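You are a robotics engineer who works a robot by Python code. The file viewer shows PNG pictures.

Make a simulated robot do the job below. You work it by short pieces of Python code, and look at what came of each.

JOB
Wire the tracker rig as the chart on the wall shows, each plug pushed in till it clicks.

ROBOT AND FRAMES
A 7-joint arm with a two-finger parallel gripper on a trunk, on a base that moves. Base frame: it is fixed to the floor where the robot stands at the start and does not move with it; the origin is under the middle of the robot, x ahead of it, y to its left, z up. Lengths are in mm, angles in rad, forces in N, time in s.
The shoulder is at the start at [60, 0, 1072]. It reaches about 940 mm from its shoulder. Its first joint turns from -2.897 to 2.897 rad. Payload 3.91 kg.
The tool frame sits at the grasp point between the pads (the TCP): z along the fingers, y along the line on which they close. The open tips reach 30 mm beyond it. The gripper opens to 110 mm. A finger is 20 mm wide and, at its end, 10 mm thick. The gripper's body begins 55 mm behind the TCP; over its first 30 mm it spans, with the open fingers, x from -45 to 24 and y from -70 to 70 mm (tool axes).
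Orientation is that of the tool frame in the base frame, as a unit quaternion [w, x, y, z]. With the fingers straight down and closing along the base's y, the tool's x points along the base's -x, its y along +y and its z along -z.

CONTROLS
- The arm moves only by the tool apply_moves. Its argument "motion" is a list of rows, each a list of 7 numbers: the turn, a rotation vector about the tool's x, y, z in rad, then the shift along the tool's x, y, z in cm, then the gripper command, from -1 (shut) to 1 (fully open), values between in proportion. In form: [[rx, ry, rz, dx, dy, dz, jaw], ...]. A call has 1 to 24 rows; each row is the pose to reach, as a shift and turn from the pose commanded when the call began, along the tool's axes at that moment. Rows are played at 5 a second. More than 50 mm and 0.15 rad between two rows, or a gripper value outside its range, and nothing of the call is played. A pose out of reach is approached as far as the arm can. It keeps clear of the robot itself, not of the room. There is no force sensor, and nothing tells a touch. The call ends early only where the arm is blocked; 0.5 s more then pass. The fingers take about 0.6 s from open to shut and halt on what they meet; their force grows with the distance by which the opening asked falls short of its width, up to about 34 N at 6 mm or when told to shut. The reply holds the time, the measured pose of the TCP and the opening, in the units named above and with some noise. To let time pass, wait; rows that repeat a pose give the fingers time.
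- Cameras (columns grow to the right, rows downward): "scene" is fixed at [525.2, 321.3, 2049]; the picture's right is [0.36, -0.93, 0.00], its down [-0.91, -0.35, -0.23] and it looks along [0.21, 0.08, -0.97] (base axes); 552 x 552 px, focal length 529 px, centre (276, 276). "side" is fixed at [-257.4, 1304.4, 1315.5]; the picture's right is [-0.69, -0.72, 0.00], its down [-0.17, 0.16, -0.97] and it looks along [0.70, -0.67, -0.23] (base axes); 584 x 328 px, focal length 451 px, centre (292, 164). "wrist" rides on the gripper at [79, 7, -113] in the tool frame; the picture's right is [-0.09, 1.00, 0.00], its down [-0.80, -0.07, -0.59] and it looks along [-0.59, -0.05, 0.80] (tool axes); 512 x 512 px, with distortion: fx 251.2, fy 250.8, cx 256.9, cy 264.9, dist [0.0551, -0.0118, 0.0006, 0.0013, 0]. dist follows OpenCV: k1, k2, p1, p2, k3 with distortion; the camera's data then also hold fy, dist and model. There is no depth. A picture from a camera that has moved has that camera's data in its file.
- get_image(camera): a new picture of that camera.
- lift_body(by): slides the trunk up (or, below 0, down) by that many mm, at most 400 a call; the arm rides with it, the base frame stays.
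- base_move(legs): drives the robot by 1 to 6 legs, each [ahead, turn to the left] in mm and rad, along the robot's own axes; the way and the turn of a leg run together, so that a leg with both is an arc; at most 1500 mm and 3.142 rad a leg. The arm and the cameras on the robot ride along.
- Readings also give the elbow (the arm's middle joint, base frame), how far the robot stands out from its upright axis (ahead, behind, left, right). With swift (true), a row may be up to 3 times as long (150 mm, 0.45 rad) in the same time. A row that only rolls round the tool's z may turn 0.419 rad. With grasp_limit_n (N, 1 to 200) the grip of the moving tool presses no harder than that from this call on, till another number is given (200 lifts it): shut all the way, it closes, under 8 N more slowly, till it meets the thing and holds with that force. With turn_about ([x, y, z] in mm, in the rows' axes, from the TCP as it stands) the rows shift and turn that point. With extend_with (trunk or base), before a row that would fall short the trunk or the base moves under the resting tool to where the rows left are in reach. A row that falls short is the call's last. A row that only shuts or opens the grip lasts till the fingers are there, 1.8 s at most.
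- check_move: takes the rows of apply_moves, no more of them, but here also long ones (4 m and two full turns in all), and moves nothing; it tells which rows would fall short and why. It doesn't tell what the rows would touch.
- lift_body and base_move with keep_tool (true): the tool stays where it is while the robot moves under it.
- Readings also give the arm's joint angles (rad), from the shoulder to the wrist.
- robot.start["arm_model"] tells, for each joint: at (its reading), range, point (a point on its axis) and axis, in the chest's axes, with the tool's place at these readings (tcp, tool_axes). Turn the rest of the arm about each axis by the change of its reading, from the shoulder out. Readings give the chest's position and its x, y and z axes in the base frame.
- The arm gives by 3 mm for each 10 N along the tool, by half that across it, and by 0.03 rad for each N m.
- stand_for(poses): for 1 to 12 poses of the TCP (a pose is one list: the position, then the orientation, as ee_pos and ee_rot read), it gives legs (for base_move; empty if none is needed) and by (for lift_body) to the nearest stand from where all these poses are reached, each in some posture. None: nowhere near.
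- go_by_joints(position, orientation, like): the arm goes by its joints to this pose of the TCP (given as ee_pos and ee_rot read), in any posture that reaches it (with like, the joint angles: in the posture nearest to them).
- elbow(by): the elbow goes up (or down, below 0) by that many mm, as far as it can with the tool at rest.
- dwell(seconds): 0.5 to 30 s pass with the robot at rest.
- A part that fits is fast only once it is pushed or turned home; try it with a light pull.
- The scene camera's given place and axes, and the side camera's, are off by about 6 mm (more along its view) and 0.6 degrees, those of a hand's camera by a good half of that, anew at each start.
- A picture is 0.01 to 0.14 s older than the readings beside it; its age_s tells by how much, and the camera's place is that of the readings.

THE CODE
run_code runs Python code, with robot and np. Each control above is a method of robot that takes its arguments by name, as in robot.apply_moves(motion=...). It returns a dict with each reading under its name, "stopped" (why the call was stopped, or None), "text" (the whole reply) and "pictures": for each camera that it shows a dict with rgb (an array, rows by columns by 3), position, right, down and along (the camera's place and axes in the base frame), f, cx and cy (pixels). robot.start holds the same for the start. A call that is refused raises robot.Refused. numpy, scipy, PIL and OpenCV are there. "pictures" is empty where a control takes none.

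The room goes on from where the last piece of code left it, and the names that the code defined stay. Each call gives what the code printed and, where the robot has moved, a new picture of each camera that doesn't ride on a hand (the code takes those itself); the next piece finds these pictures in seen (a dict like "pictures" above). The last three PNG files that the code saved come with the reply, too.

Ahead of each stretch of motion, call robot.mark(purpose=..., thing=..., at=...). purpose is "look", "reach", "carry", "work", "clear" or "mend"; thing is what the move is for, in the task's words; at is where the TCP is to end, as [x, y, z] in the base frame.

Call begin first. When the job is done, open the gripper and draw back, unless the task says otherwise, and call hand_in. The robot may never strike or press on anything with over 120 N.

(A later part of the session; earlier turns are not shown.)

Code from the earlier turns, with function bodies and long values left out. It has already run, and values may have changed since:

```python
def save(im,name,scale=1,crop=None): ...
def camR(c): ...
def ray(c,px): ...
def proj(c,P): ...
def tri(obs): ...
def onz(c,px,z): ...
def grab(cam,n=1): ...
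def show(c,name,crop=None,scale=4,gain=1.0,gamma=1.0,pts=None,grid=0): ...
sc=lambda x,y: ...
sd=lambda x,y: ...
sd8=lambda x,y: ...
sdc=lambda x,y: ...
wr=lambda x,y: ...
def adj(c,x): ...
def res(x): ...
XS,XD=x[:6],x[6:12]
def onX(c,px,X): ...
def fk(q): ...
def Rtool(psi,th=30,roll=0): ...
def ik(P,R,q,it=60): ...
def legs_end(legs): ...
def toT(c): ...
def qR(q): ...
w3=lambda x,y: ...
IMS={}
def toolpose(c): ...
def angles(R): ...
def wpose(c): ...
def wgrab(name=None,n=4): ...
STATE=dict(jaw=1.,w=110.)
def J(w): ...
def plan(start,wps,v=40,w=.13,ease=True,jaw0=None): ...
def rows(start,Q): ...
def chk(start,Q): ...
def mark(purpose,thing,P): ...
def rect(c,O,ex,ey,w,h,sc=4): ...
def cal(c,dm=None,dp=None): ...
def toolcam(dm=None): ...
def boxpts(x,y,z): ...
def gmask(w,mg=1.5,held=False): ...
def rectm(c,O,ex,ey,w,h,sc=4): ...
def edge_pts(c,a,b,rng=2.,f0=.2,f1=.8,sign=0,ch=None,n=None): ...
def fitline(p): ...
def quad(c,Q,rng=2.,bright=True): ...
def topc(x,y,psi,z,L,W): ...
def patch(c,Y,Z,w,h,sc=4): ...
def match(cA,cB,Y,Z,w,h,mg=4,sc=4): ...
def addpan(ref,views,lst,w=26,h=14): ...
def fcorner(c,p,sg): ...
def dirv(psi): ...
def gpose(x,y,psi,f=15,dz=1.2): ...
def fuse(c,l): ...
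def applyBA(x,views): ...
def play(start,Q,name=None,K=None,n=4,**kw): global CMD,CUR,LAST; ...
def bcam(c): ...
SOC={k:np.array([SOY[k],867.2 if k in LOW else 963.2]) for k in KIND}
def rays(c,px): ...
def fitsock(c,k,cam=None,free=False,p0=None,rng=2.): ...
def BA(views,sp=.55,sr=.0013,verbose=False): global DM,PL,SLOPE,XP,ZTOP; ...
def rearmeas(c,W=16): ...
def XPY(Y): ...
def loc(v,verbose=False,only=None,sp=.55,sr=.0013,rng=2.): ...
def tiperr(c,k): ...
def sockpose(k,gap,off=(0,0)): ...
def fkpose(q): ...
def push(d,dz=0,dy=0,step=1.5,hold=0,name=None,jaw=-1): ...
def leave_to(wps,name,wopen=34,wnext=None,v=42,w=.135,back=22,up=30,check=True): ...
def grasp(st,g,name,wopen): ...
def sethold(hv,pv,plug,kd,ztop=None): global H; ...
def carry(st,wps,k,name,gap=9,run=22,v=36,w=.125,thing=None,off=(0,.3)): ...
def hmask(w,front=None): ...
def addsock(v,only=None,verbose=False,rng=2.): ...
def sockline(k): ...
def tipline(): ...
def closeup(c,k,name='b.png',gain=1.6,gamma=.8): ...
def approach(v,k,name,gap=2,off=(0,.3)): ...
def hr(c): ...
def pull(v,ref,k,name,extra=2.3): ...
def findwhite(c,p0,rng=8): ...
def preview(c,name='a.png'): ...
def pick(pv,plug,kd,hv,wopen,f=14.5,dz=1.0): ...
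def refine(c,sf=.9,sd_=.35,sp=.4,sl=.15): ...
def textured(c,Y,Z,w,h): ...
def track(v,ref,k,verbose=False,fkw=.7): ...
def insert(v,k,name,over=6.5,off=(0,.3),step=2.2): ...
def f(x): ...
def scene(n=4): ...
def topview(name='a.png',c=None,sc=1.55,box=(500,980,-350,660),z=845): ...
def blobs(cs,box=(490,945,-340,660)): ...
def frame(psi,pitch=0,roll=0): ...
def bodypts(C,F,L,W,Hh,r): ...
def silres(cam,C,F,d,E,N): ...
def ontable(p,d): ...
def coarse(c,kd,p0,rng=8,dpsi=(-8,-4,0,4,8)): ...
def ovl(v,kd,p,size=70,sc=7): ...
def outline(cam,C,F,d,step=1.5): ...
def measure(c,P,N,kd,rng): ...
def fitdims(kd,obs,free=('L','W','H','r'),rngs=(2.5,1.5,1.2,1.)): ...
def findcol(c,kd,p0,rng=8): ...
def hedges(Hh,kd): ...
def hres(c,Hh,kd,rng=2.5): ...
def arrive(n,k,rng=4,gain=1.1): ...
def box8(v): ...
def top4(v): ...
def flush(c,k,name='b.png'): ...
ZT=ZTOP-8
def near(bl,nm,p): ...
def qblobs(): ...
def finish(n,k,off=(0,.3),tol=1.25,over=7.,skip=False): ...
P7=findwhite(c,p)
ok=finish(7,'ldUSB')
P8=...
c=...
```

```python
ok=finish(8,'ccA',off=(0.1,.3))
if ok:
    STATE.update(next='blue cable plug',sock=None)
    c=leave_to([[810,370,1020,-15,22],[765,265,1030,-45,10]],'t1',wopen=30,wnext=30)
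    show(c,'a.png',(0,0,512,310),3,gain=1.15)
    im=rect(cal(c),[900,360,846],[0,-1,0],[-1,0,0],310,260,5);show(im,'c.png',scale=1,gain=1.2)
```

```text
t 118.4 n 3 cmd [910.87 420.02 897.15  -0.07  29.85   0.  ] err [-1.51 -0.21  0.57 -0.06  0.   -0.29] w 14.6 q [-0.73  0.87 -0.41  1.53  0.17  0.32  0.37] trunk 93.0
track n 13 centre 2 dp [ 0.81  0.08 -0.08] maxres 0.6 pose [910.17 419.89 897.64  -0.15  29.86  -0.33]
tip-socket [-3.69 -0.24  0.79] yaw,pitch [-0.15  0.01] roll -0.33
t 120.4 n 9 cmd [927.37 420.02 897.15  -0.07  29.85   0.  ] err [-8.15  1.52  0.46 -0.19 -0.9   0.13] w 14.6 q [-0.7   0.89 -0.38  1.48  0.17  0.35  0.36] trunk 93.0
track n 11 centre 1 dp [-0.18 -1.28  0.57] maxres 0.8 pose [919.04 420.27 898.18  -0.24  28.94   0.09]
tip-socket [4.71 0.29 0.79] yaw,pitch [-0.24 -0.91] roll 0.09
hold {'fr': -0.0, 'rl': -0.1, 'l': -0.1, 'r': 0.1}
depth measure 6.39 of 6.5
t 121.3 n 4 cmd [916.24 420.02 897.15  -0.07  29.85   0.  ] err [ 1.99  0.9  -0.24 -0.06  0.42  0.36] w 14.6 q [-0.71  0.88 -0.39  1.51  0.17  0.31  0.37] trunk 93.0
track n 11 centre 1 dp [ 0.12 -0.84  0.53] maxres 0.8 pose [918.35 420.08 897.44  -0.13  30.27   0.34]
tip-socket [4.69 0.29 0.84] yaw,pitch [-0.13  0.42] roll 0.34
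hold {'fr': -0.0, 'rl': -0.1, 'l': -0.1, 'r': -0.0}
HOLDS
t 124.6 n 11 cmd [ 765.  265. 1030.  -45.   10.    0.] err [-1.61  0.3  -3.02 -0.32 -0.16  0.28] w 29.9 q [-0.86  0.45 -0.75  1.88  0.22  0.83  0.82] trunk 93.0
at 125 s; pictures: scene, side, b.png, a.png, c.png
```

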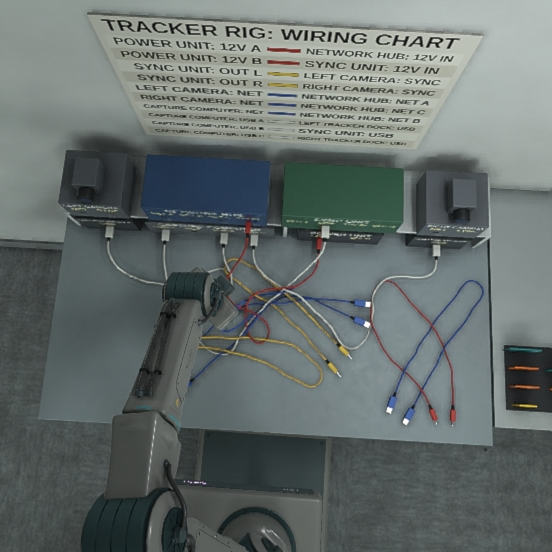

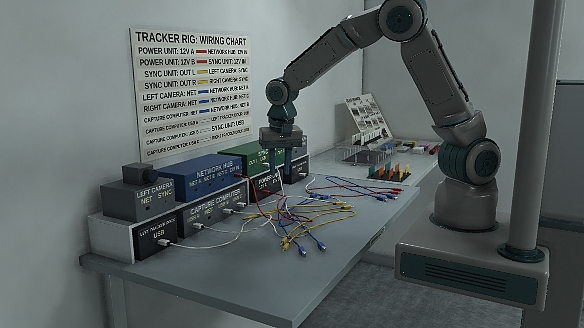

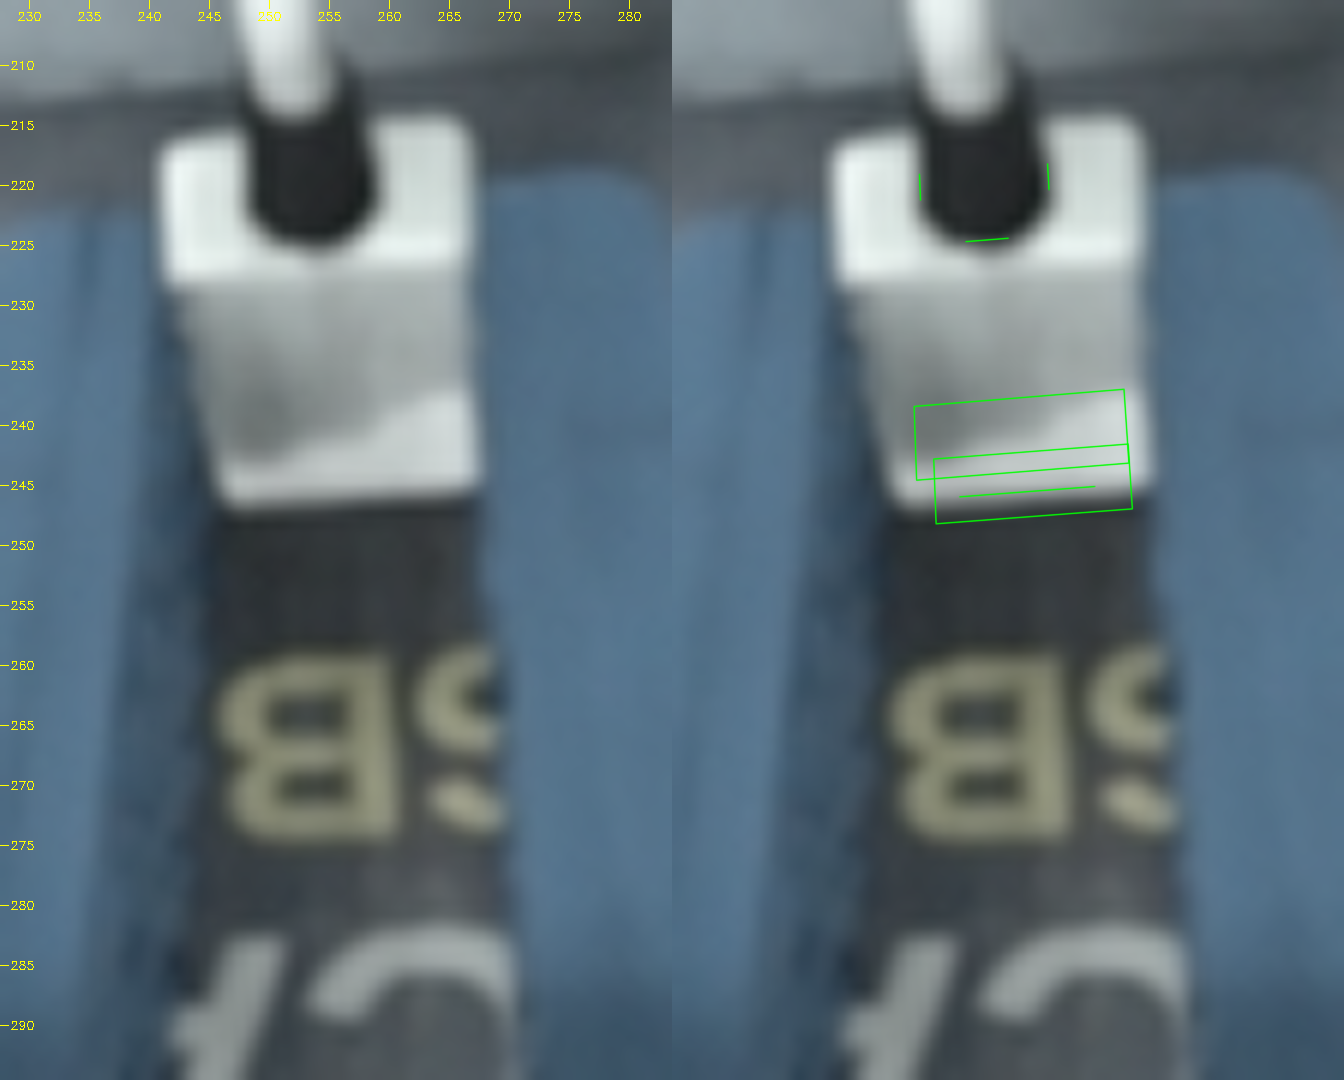

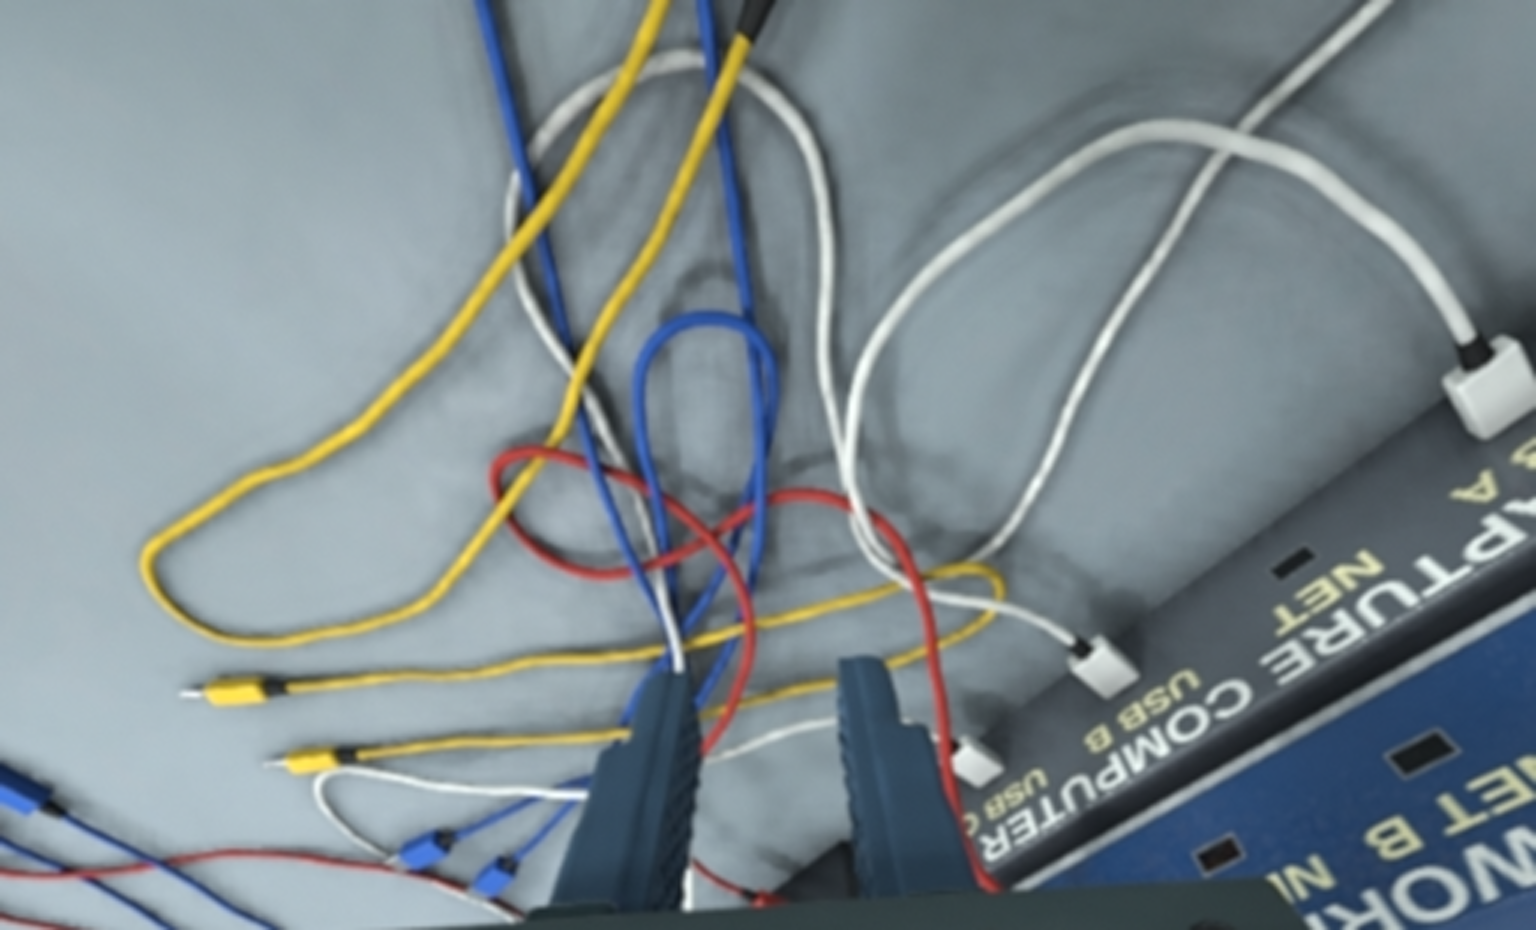

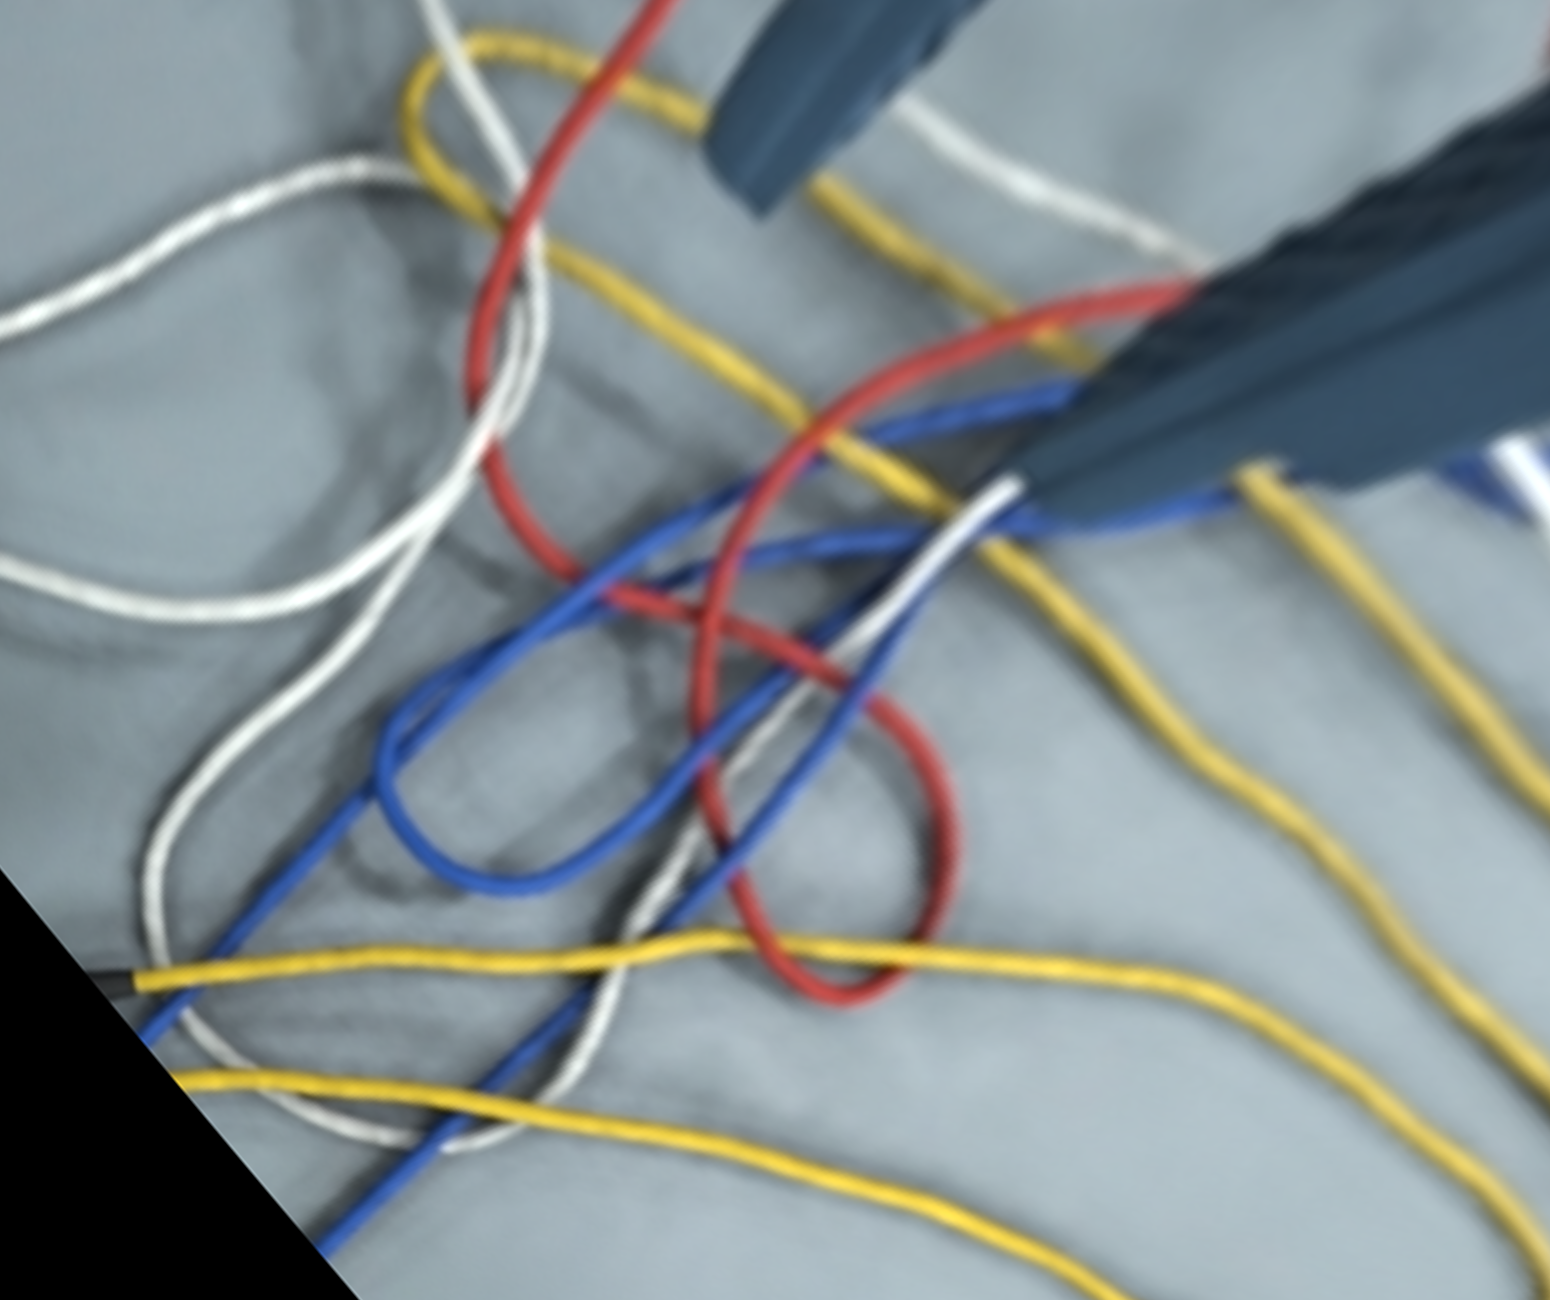

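```python
def go(wps,name,purpose,thing,v=40,w=.13,st=None,**kw):
    st=STATE['m'].copy() if st is None else st;Q=plan(st,wps,v=v,w=w);t=chk(st,Q)
    if t!='every row is in reach': print(t);return None
    mark(purpose,thing,wps[-1]);c=play(st,Q,name,**kw);print('elbow',LAST['elbow']);return c
c=IMS['t1'];loc('t1',True,rng=5);flush(c,'ccA','c.png')
c=go([[712,160,975,-88,3,0,J(24)],[705,143,915,-97,0,0,J(24)]],'t2','reach','yellow cable threaded through the red loop')
show(c,'a.png',(0,0,512,310),3,gain=1.15)
im=rect(cal(c),[770,240,844],[0,-1,0],[-1,0,0],160,130,8);show(im,'b.png',scale=1,gain=1.2)
```

```text
hubB [-0.13 -1.22] rms 2.9 con 77 frac 1.00 sc 1.02
   hubC [-0.25 -1.16] rms 4.1 con 95 frac 0.75 sc 0.88
   ccNET [-0.13 -1.64] rms 3.1 con 68 frac 1.00 sc 0.63
loc ['hubB', 'hubC', 'ccNET'] dp [ 0.48  0.13  0.76  0.28 -0.8  -0.04] res [ 0.17  0.22  0.02 -0.04  0.26  0.33] pose [ 763.87  265.43 1027.74  -45.33    9.86    0.32]
t 126.9 n 9 cmd [705. 143. 915. -97.   0.   0.] err [-0.46  0.32  1.15 -0.   -0.1  -0.21] w 24.6 q [-0.58  0.58 -0.77  2.12  0.65  0.69  1.04] trunk 93.0
elbow [389.5, 410.8, 1374.8]
at 127 s; pictures: scene, side, c.png, a.png, b.png
```

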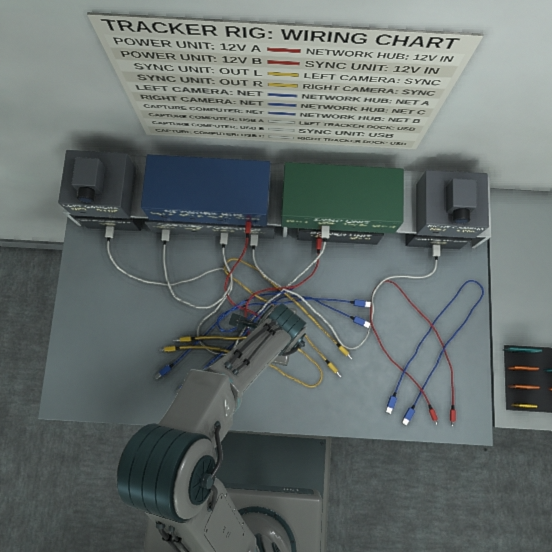

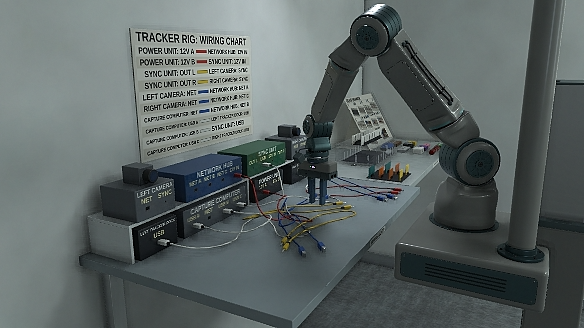

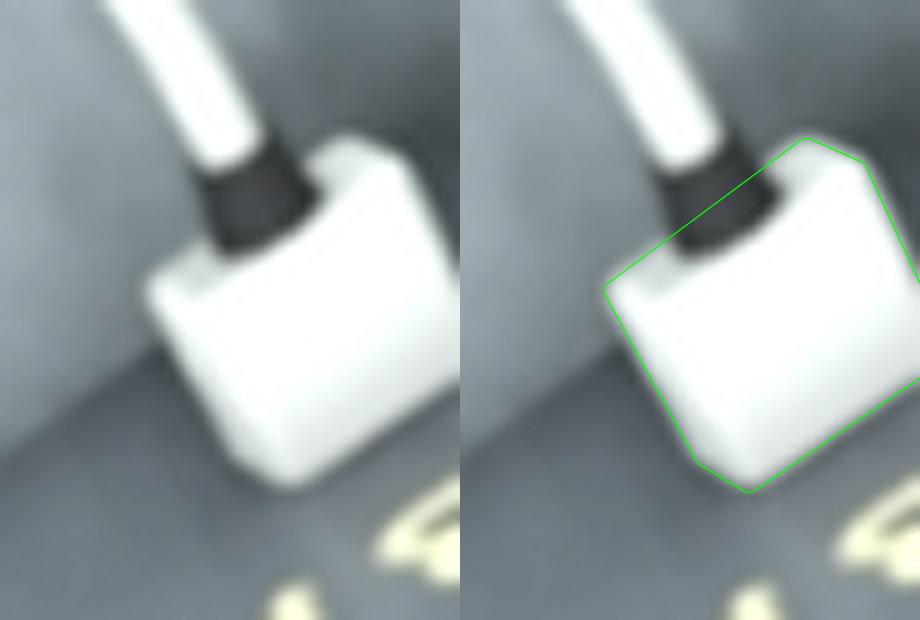

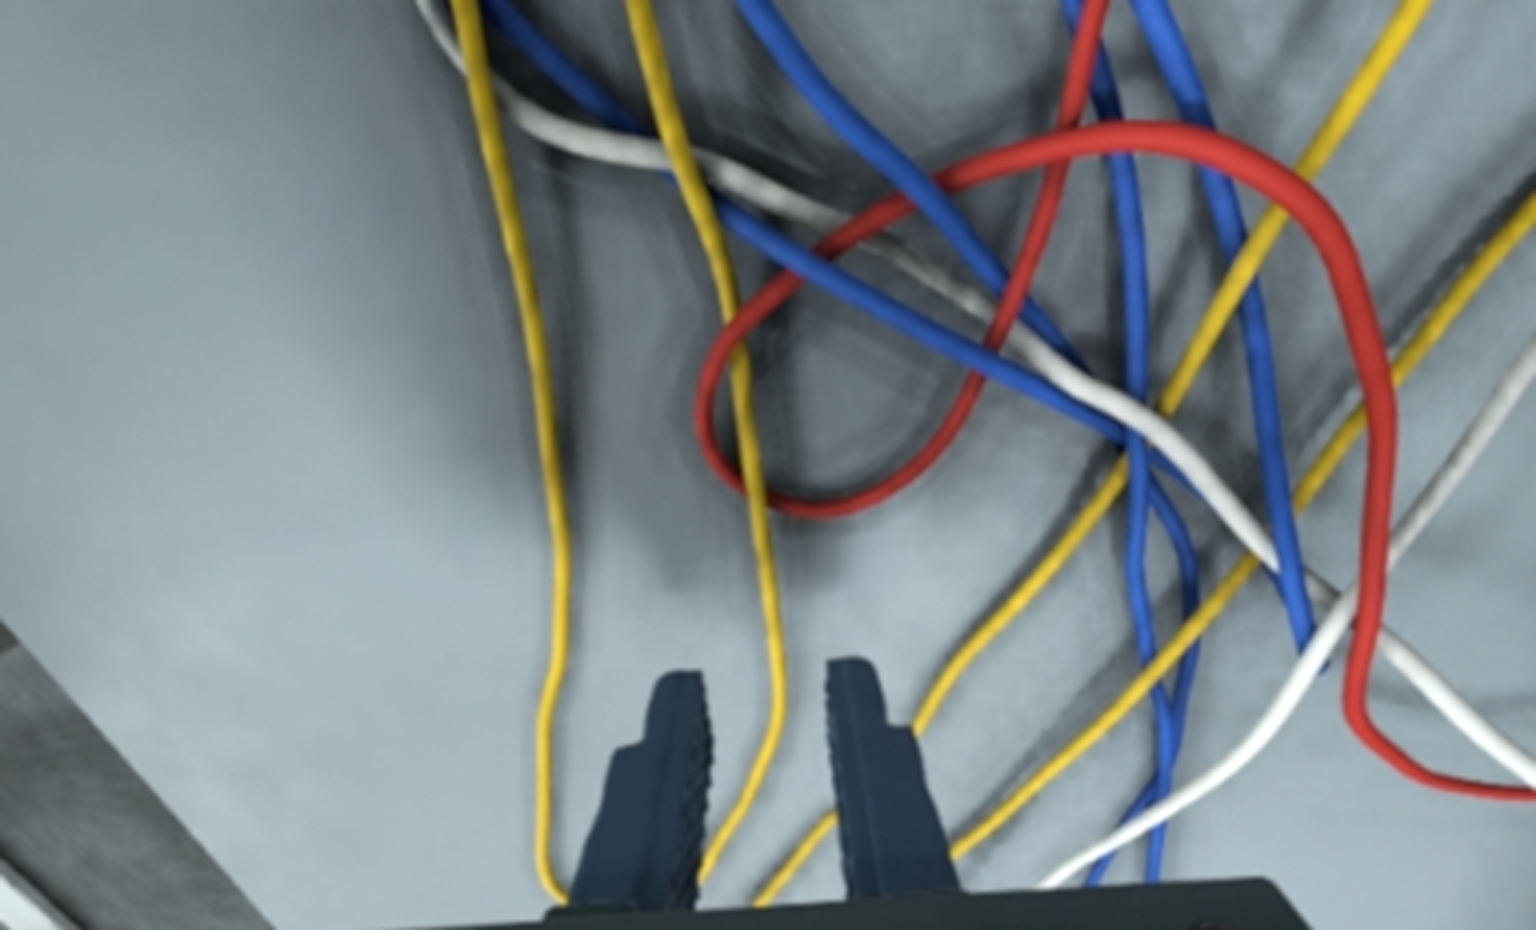

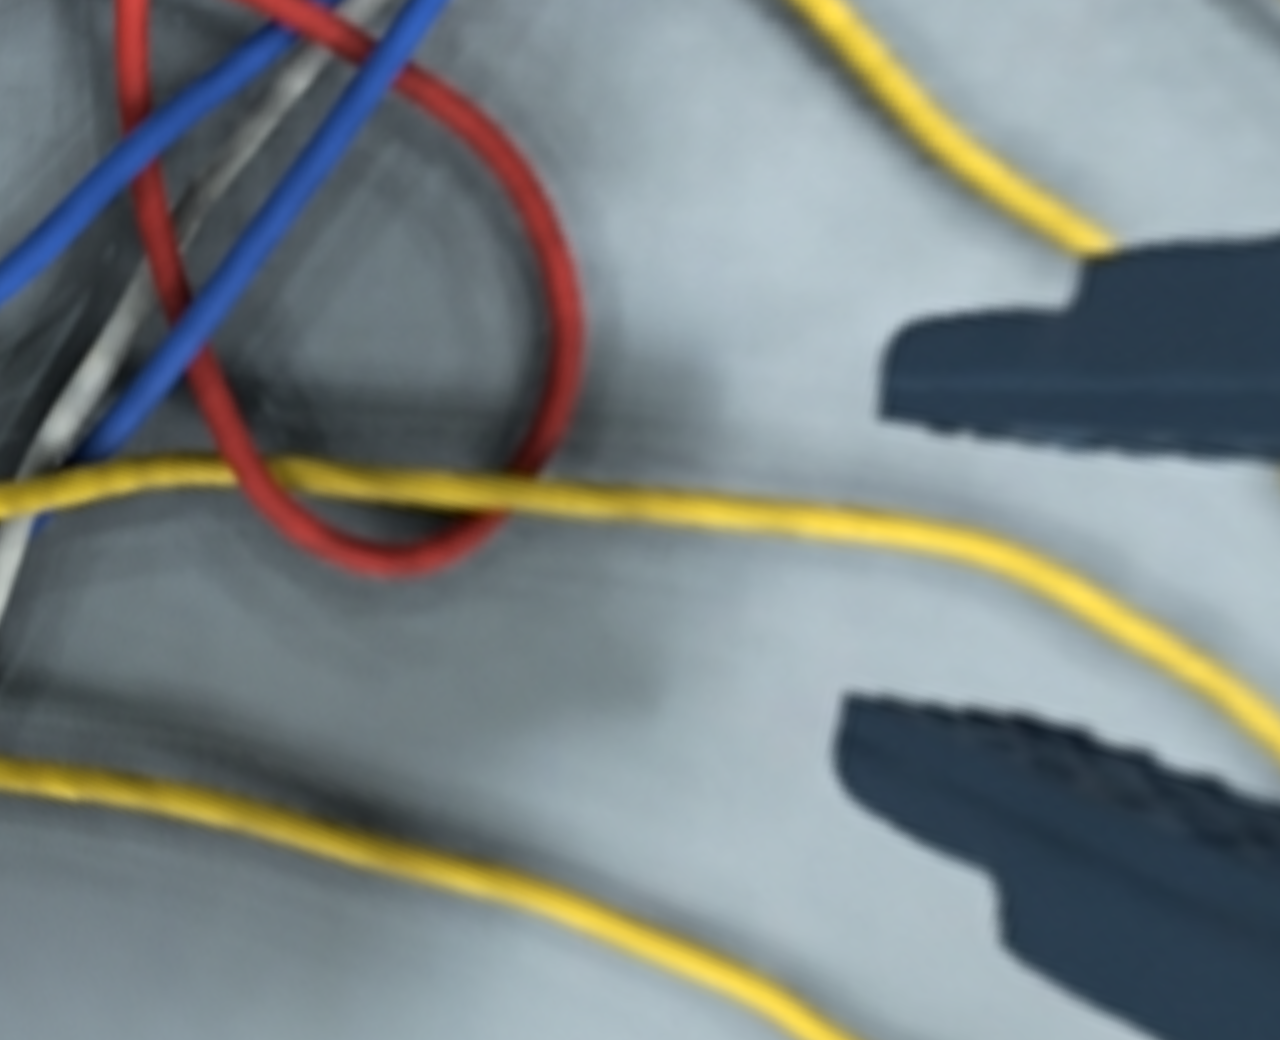

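```python
st=IMS['t2']['pose'].copy();g=np.array([705,143,ZT+31.3,-95,0,0])
mark('reach','yellow cable threaded through the red loop',g)
Q=plan(st,[g],v=16);Q[:,6]=J(22)
c=play(st,np.vstack([Q,np.r_[g,J(12)],np.r_[g,-1],np.r_[g,-1]]),'t3',grasp_limit_n=20)
if 1<LAST['gripper_width']<6:
    c=go([[695,115,910,-100,0],[650,40,935,-115,0],[615,-5,945,-125,0]],'t4','work','yellow cable, drawn out of the red loop',v=22,w=.1)
    topview('a.png',sc=2.6,box=(520,900,-120,460));show(toT(adj(grab('side',4),XD)),'b.png',(235,185,365,270),10,gain=1.4)
```

```text
t 129.6 n 8 cmd [705.  143.  872.1 -95.    0.    0. ] err [ 1.24  0.5  -1.66  0.14 -0.01  0.01] w 3.1 q [-0.48  0.66 -0.65  2.13  0.74  0.58  0.93] trunk 93.0
t 132.1 n 11 cmd [ 615.   -5.  945. -125.    0.    0.] err [ 1.37 -1.04  0.48  0.09  0.05  0.51] w 3.1 q [-0.36  0.49 -0.99  2.26  0.66  0.7   1.07] trunk 93.0
elbow [397.0, 345.0, 1396.6]
at 132 s; pictures: scene, side, a.png, b.png
```

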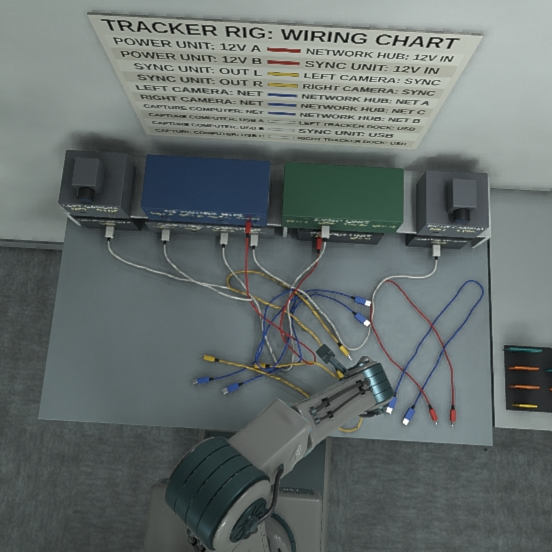

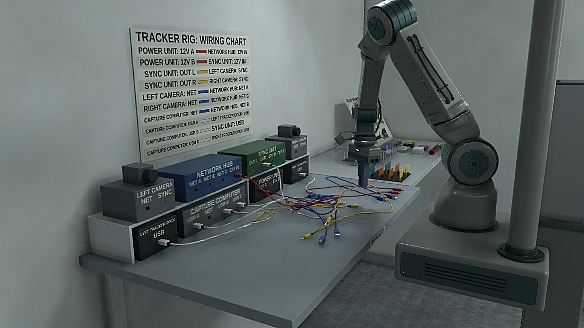

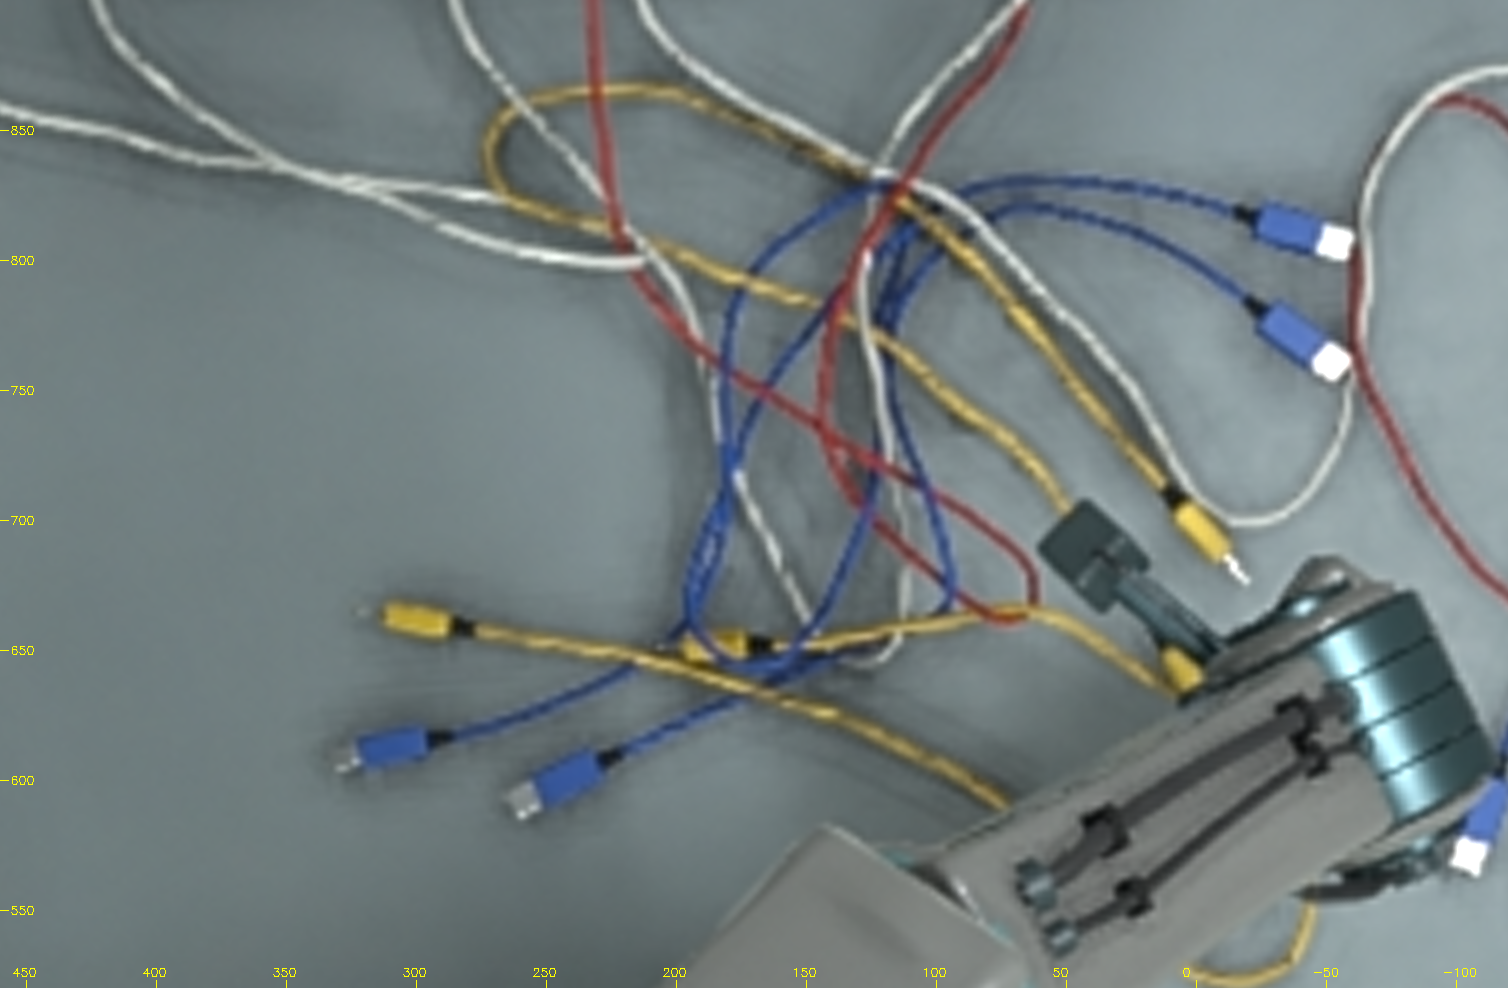

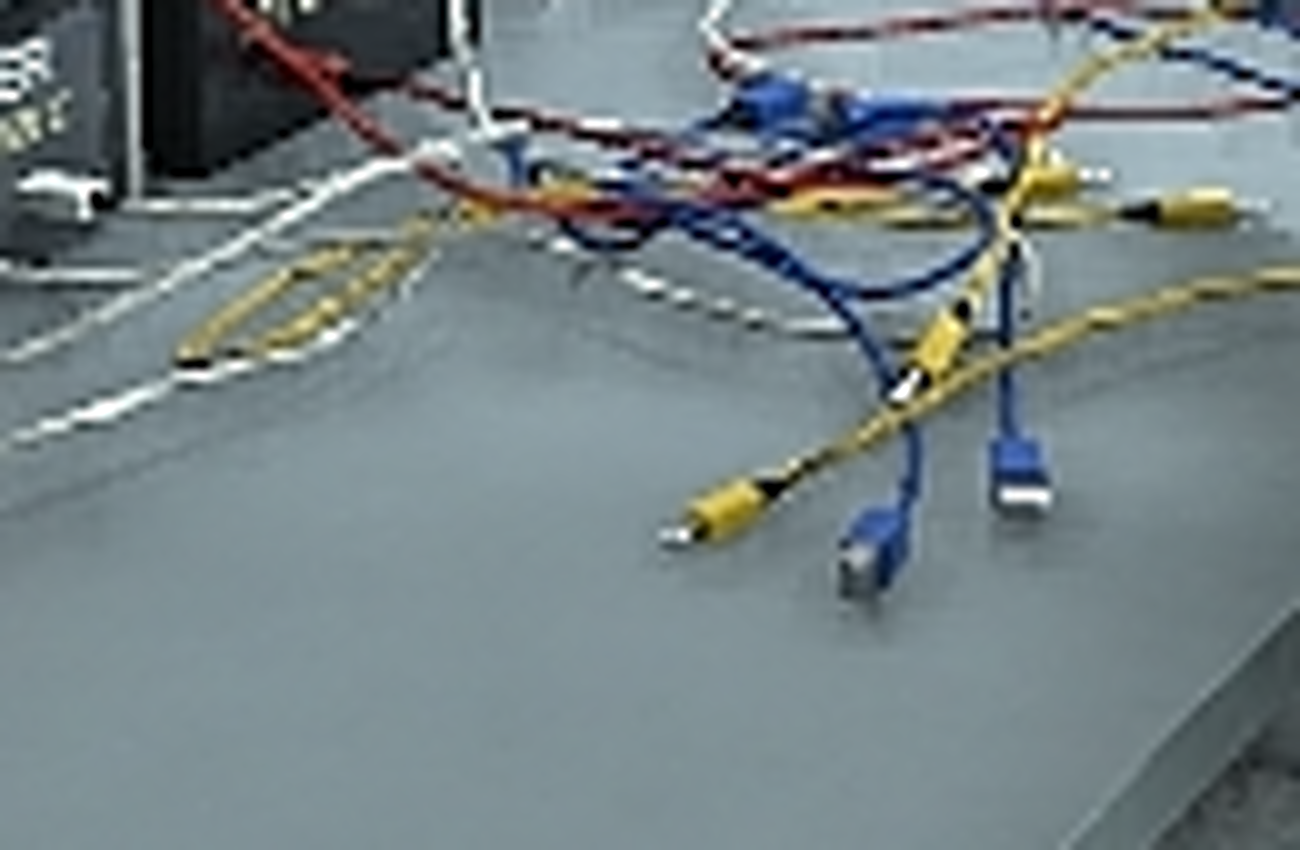

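```python
c=go([[595,-55,1005,-130,0]],'t5','work','yellow cable, drawn out of the red loop',v=16,w=.1)
topview('a.png',sc=2.6,box=(520,960,-120,460));show(toT(adj(grab('side',4),XD)),'b.png',(215,155,385,265),9,gain=1.4)
```

```text
t 134.0 n 7 cmd [ 595.  -55. 1005. -130.    0.    0.] err [-0.37 -0.58 -2.04 -0.05  0.02  0.15] w 3.1 q [-0.36  0.41 -1.15  2.18  0.51  0.85  1.14] trunk 93.0
elbow [374.2, 322.1, 1412.6]
at 135 s; pictures: scene, side, a.png, b.png
```

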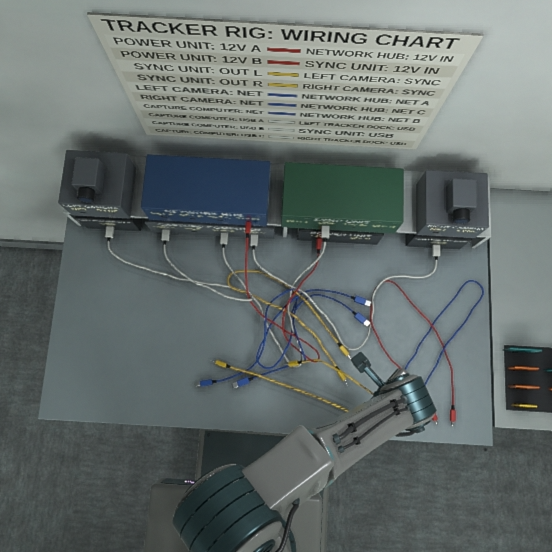

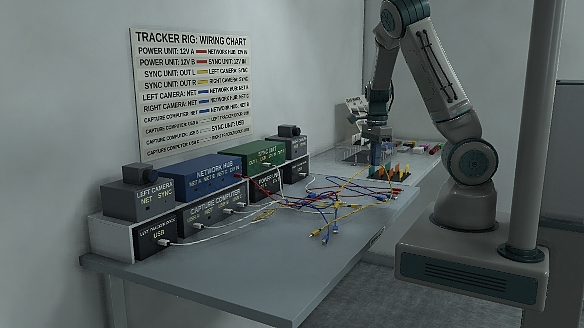

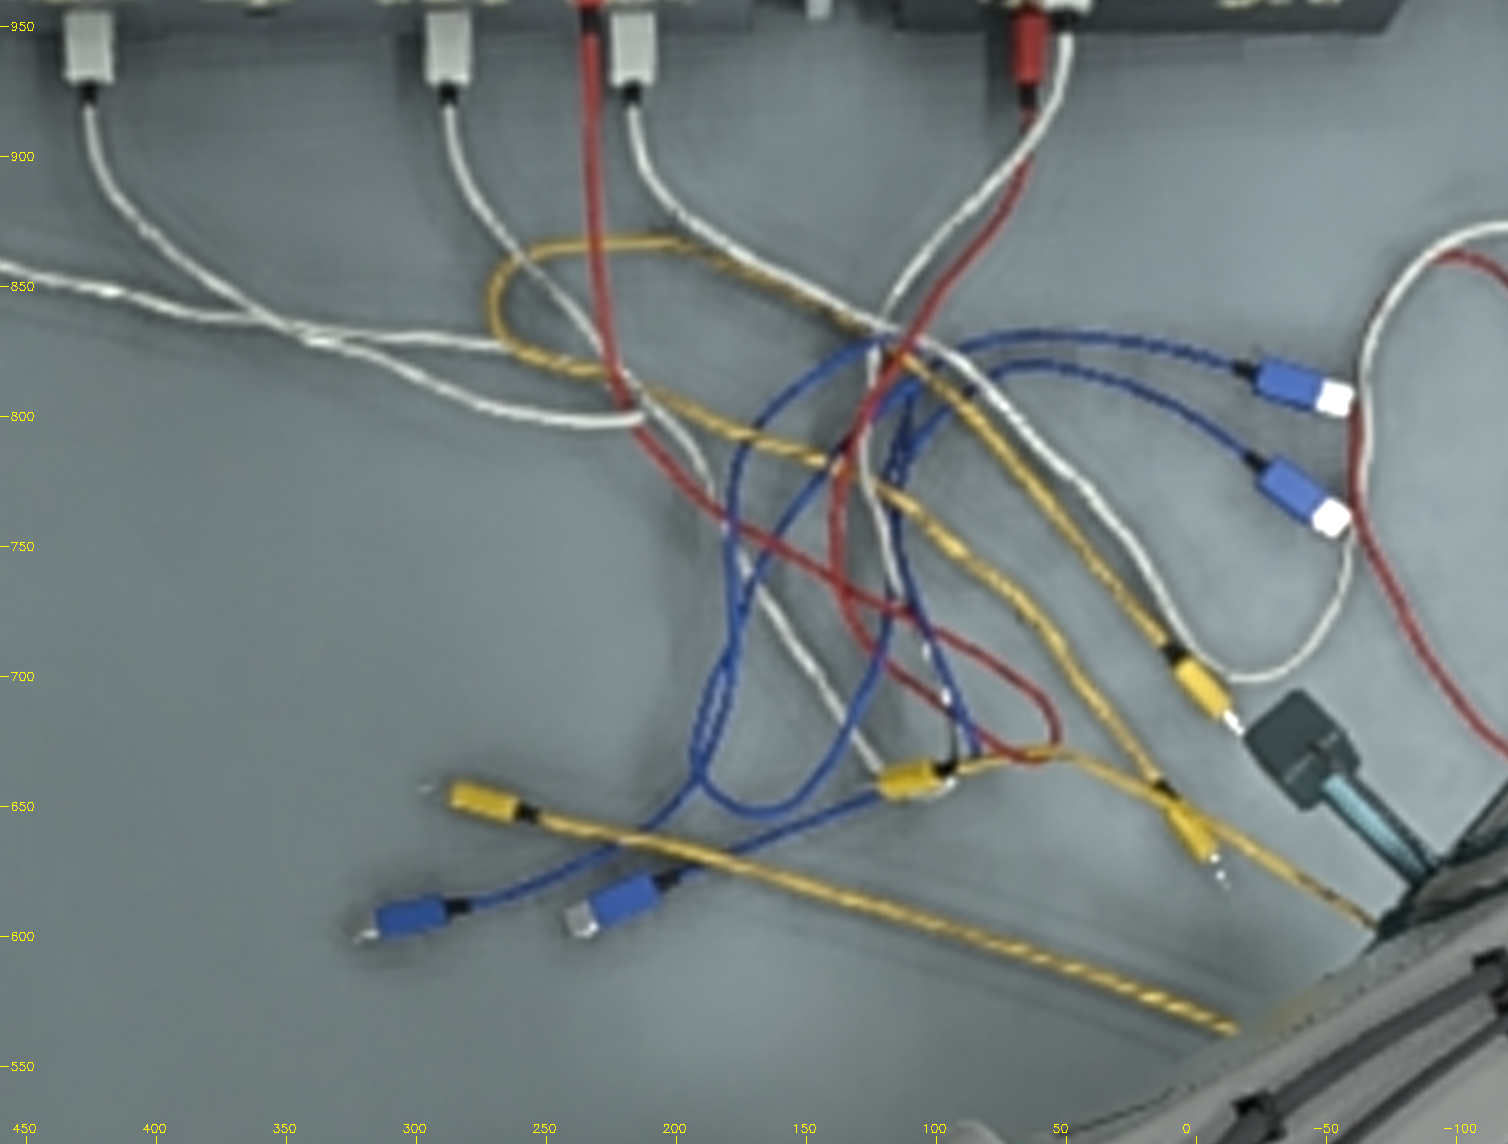

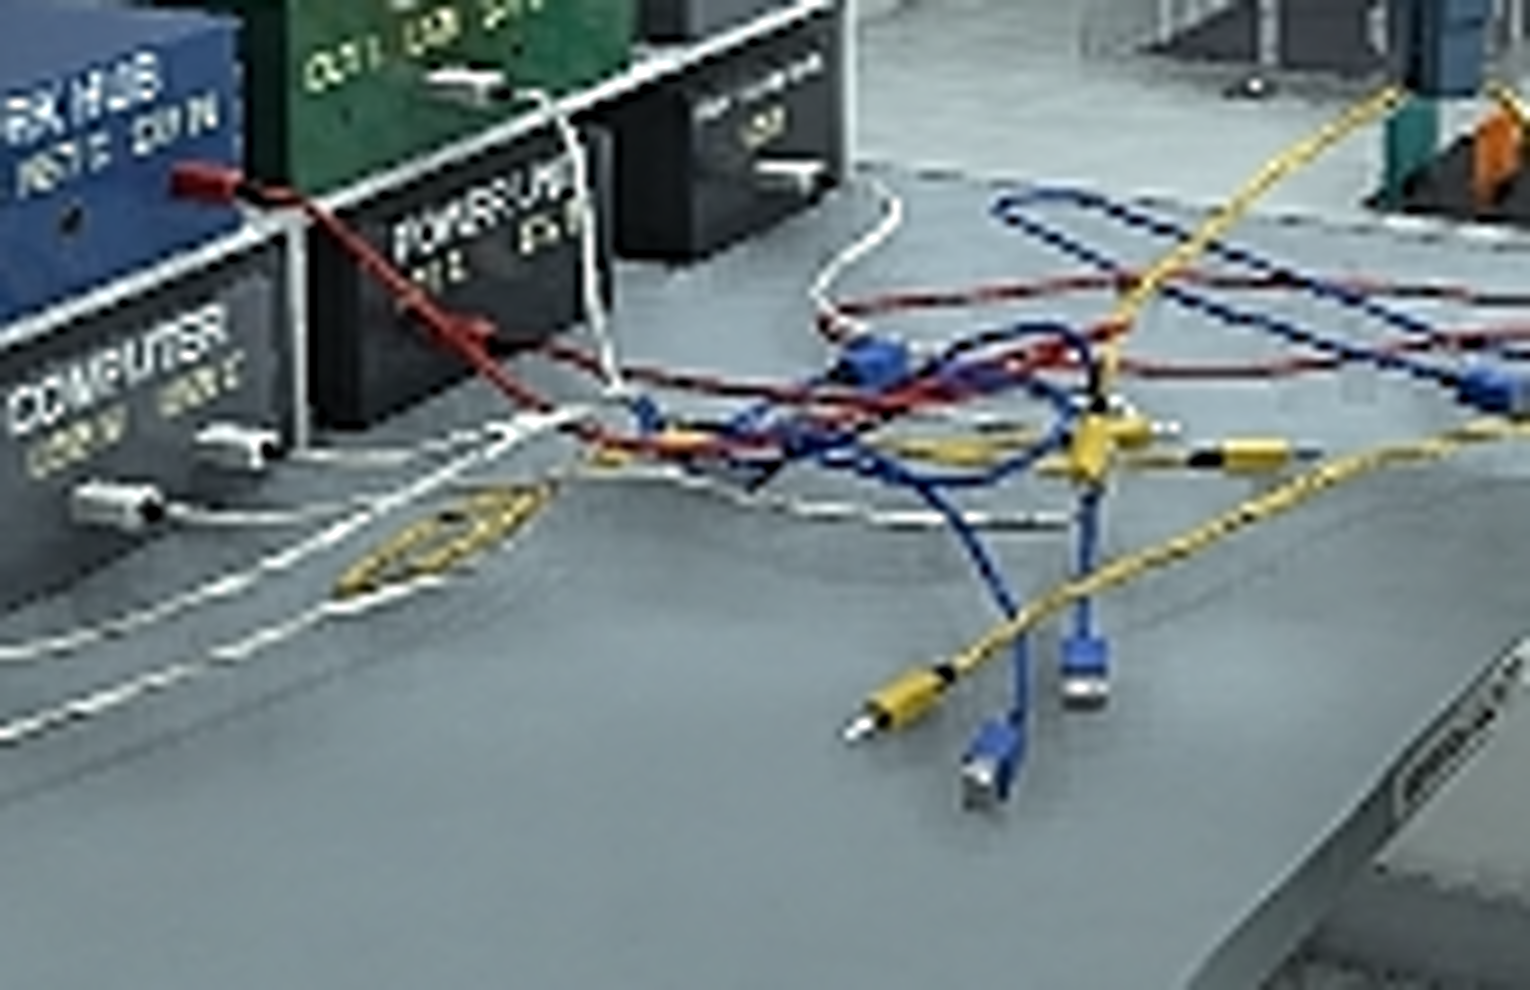

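```python
c=go([[575,-62,1070,-130,0],[570,-55,1135,-130,0]],'t6','work','yellow cable, drawn out of the red loop',v=15,w=.1)
topview('a.png',sc=2.6,box=(500,960,-140,440));show(toT(adj(grab('side',4),XD)),'b.png',(215,115,405,265),8,gain=1.4)
```

```text
t 137.4 n 11 cmd [ 570.  -55. 1135. -130.    0.    0.] err [-0.09  0.95 -0.6  -0.03 -0.    0.25] w 3.1 q [-0.99  0.19 -1.79  2.04  0.21  1.15  1.37] trunk 93.0
elbow [275.9, 301.0, 1446.8]
at 138 s; pictures: scene, side, a.png, b.png
```

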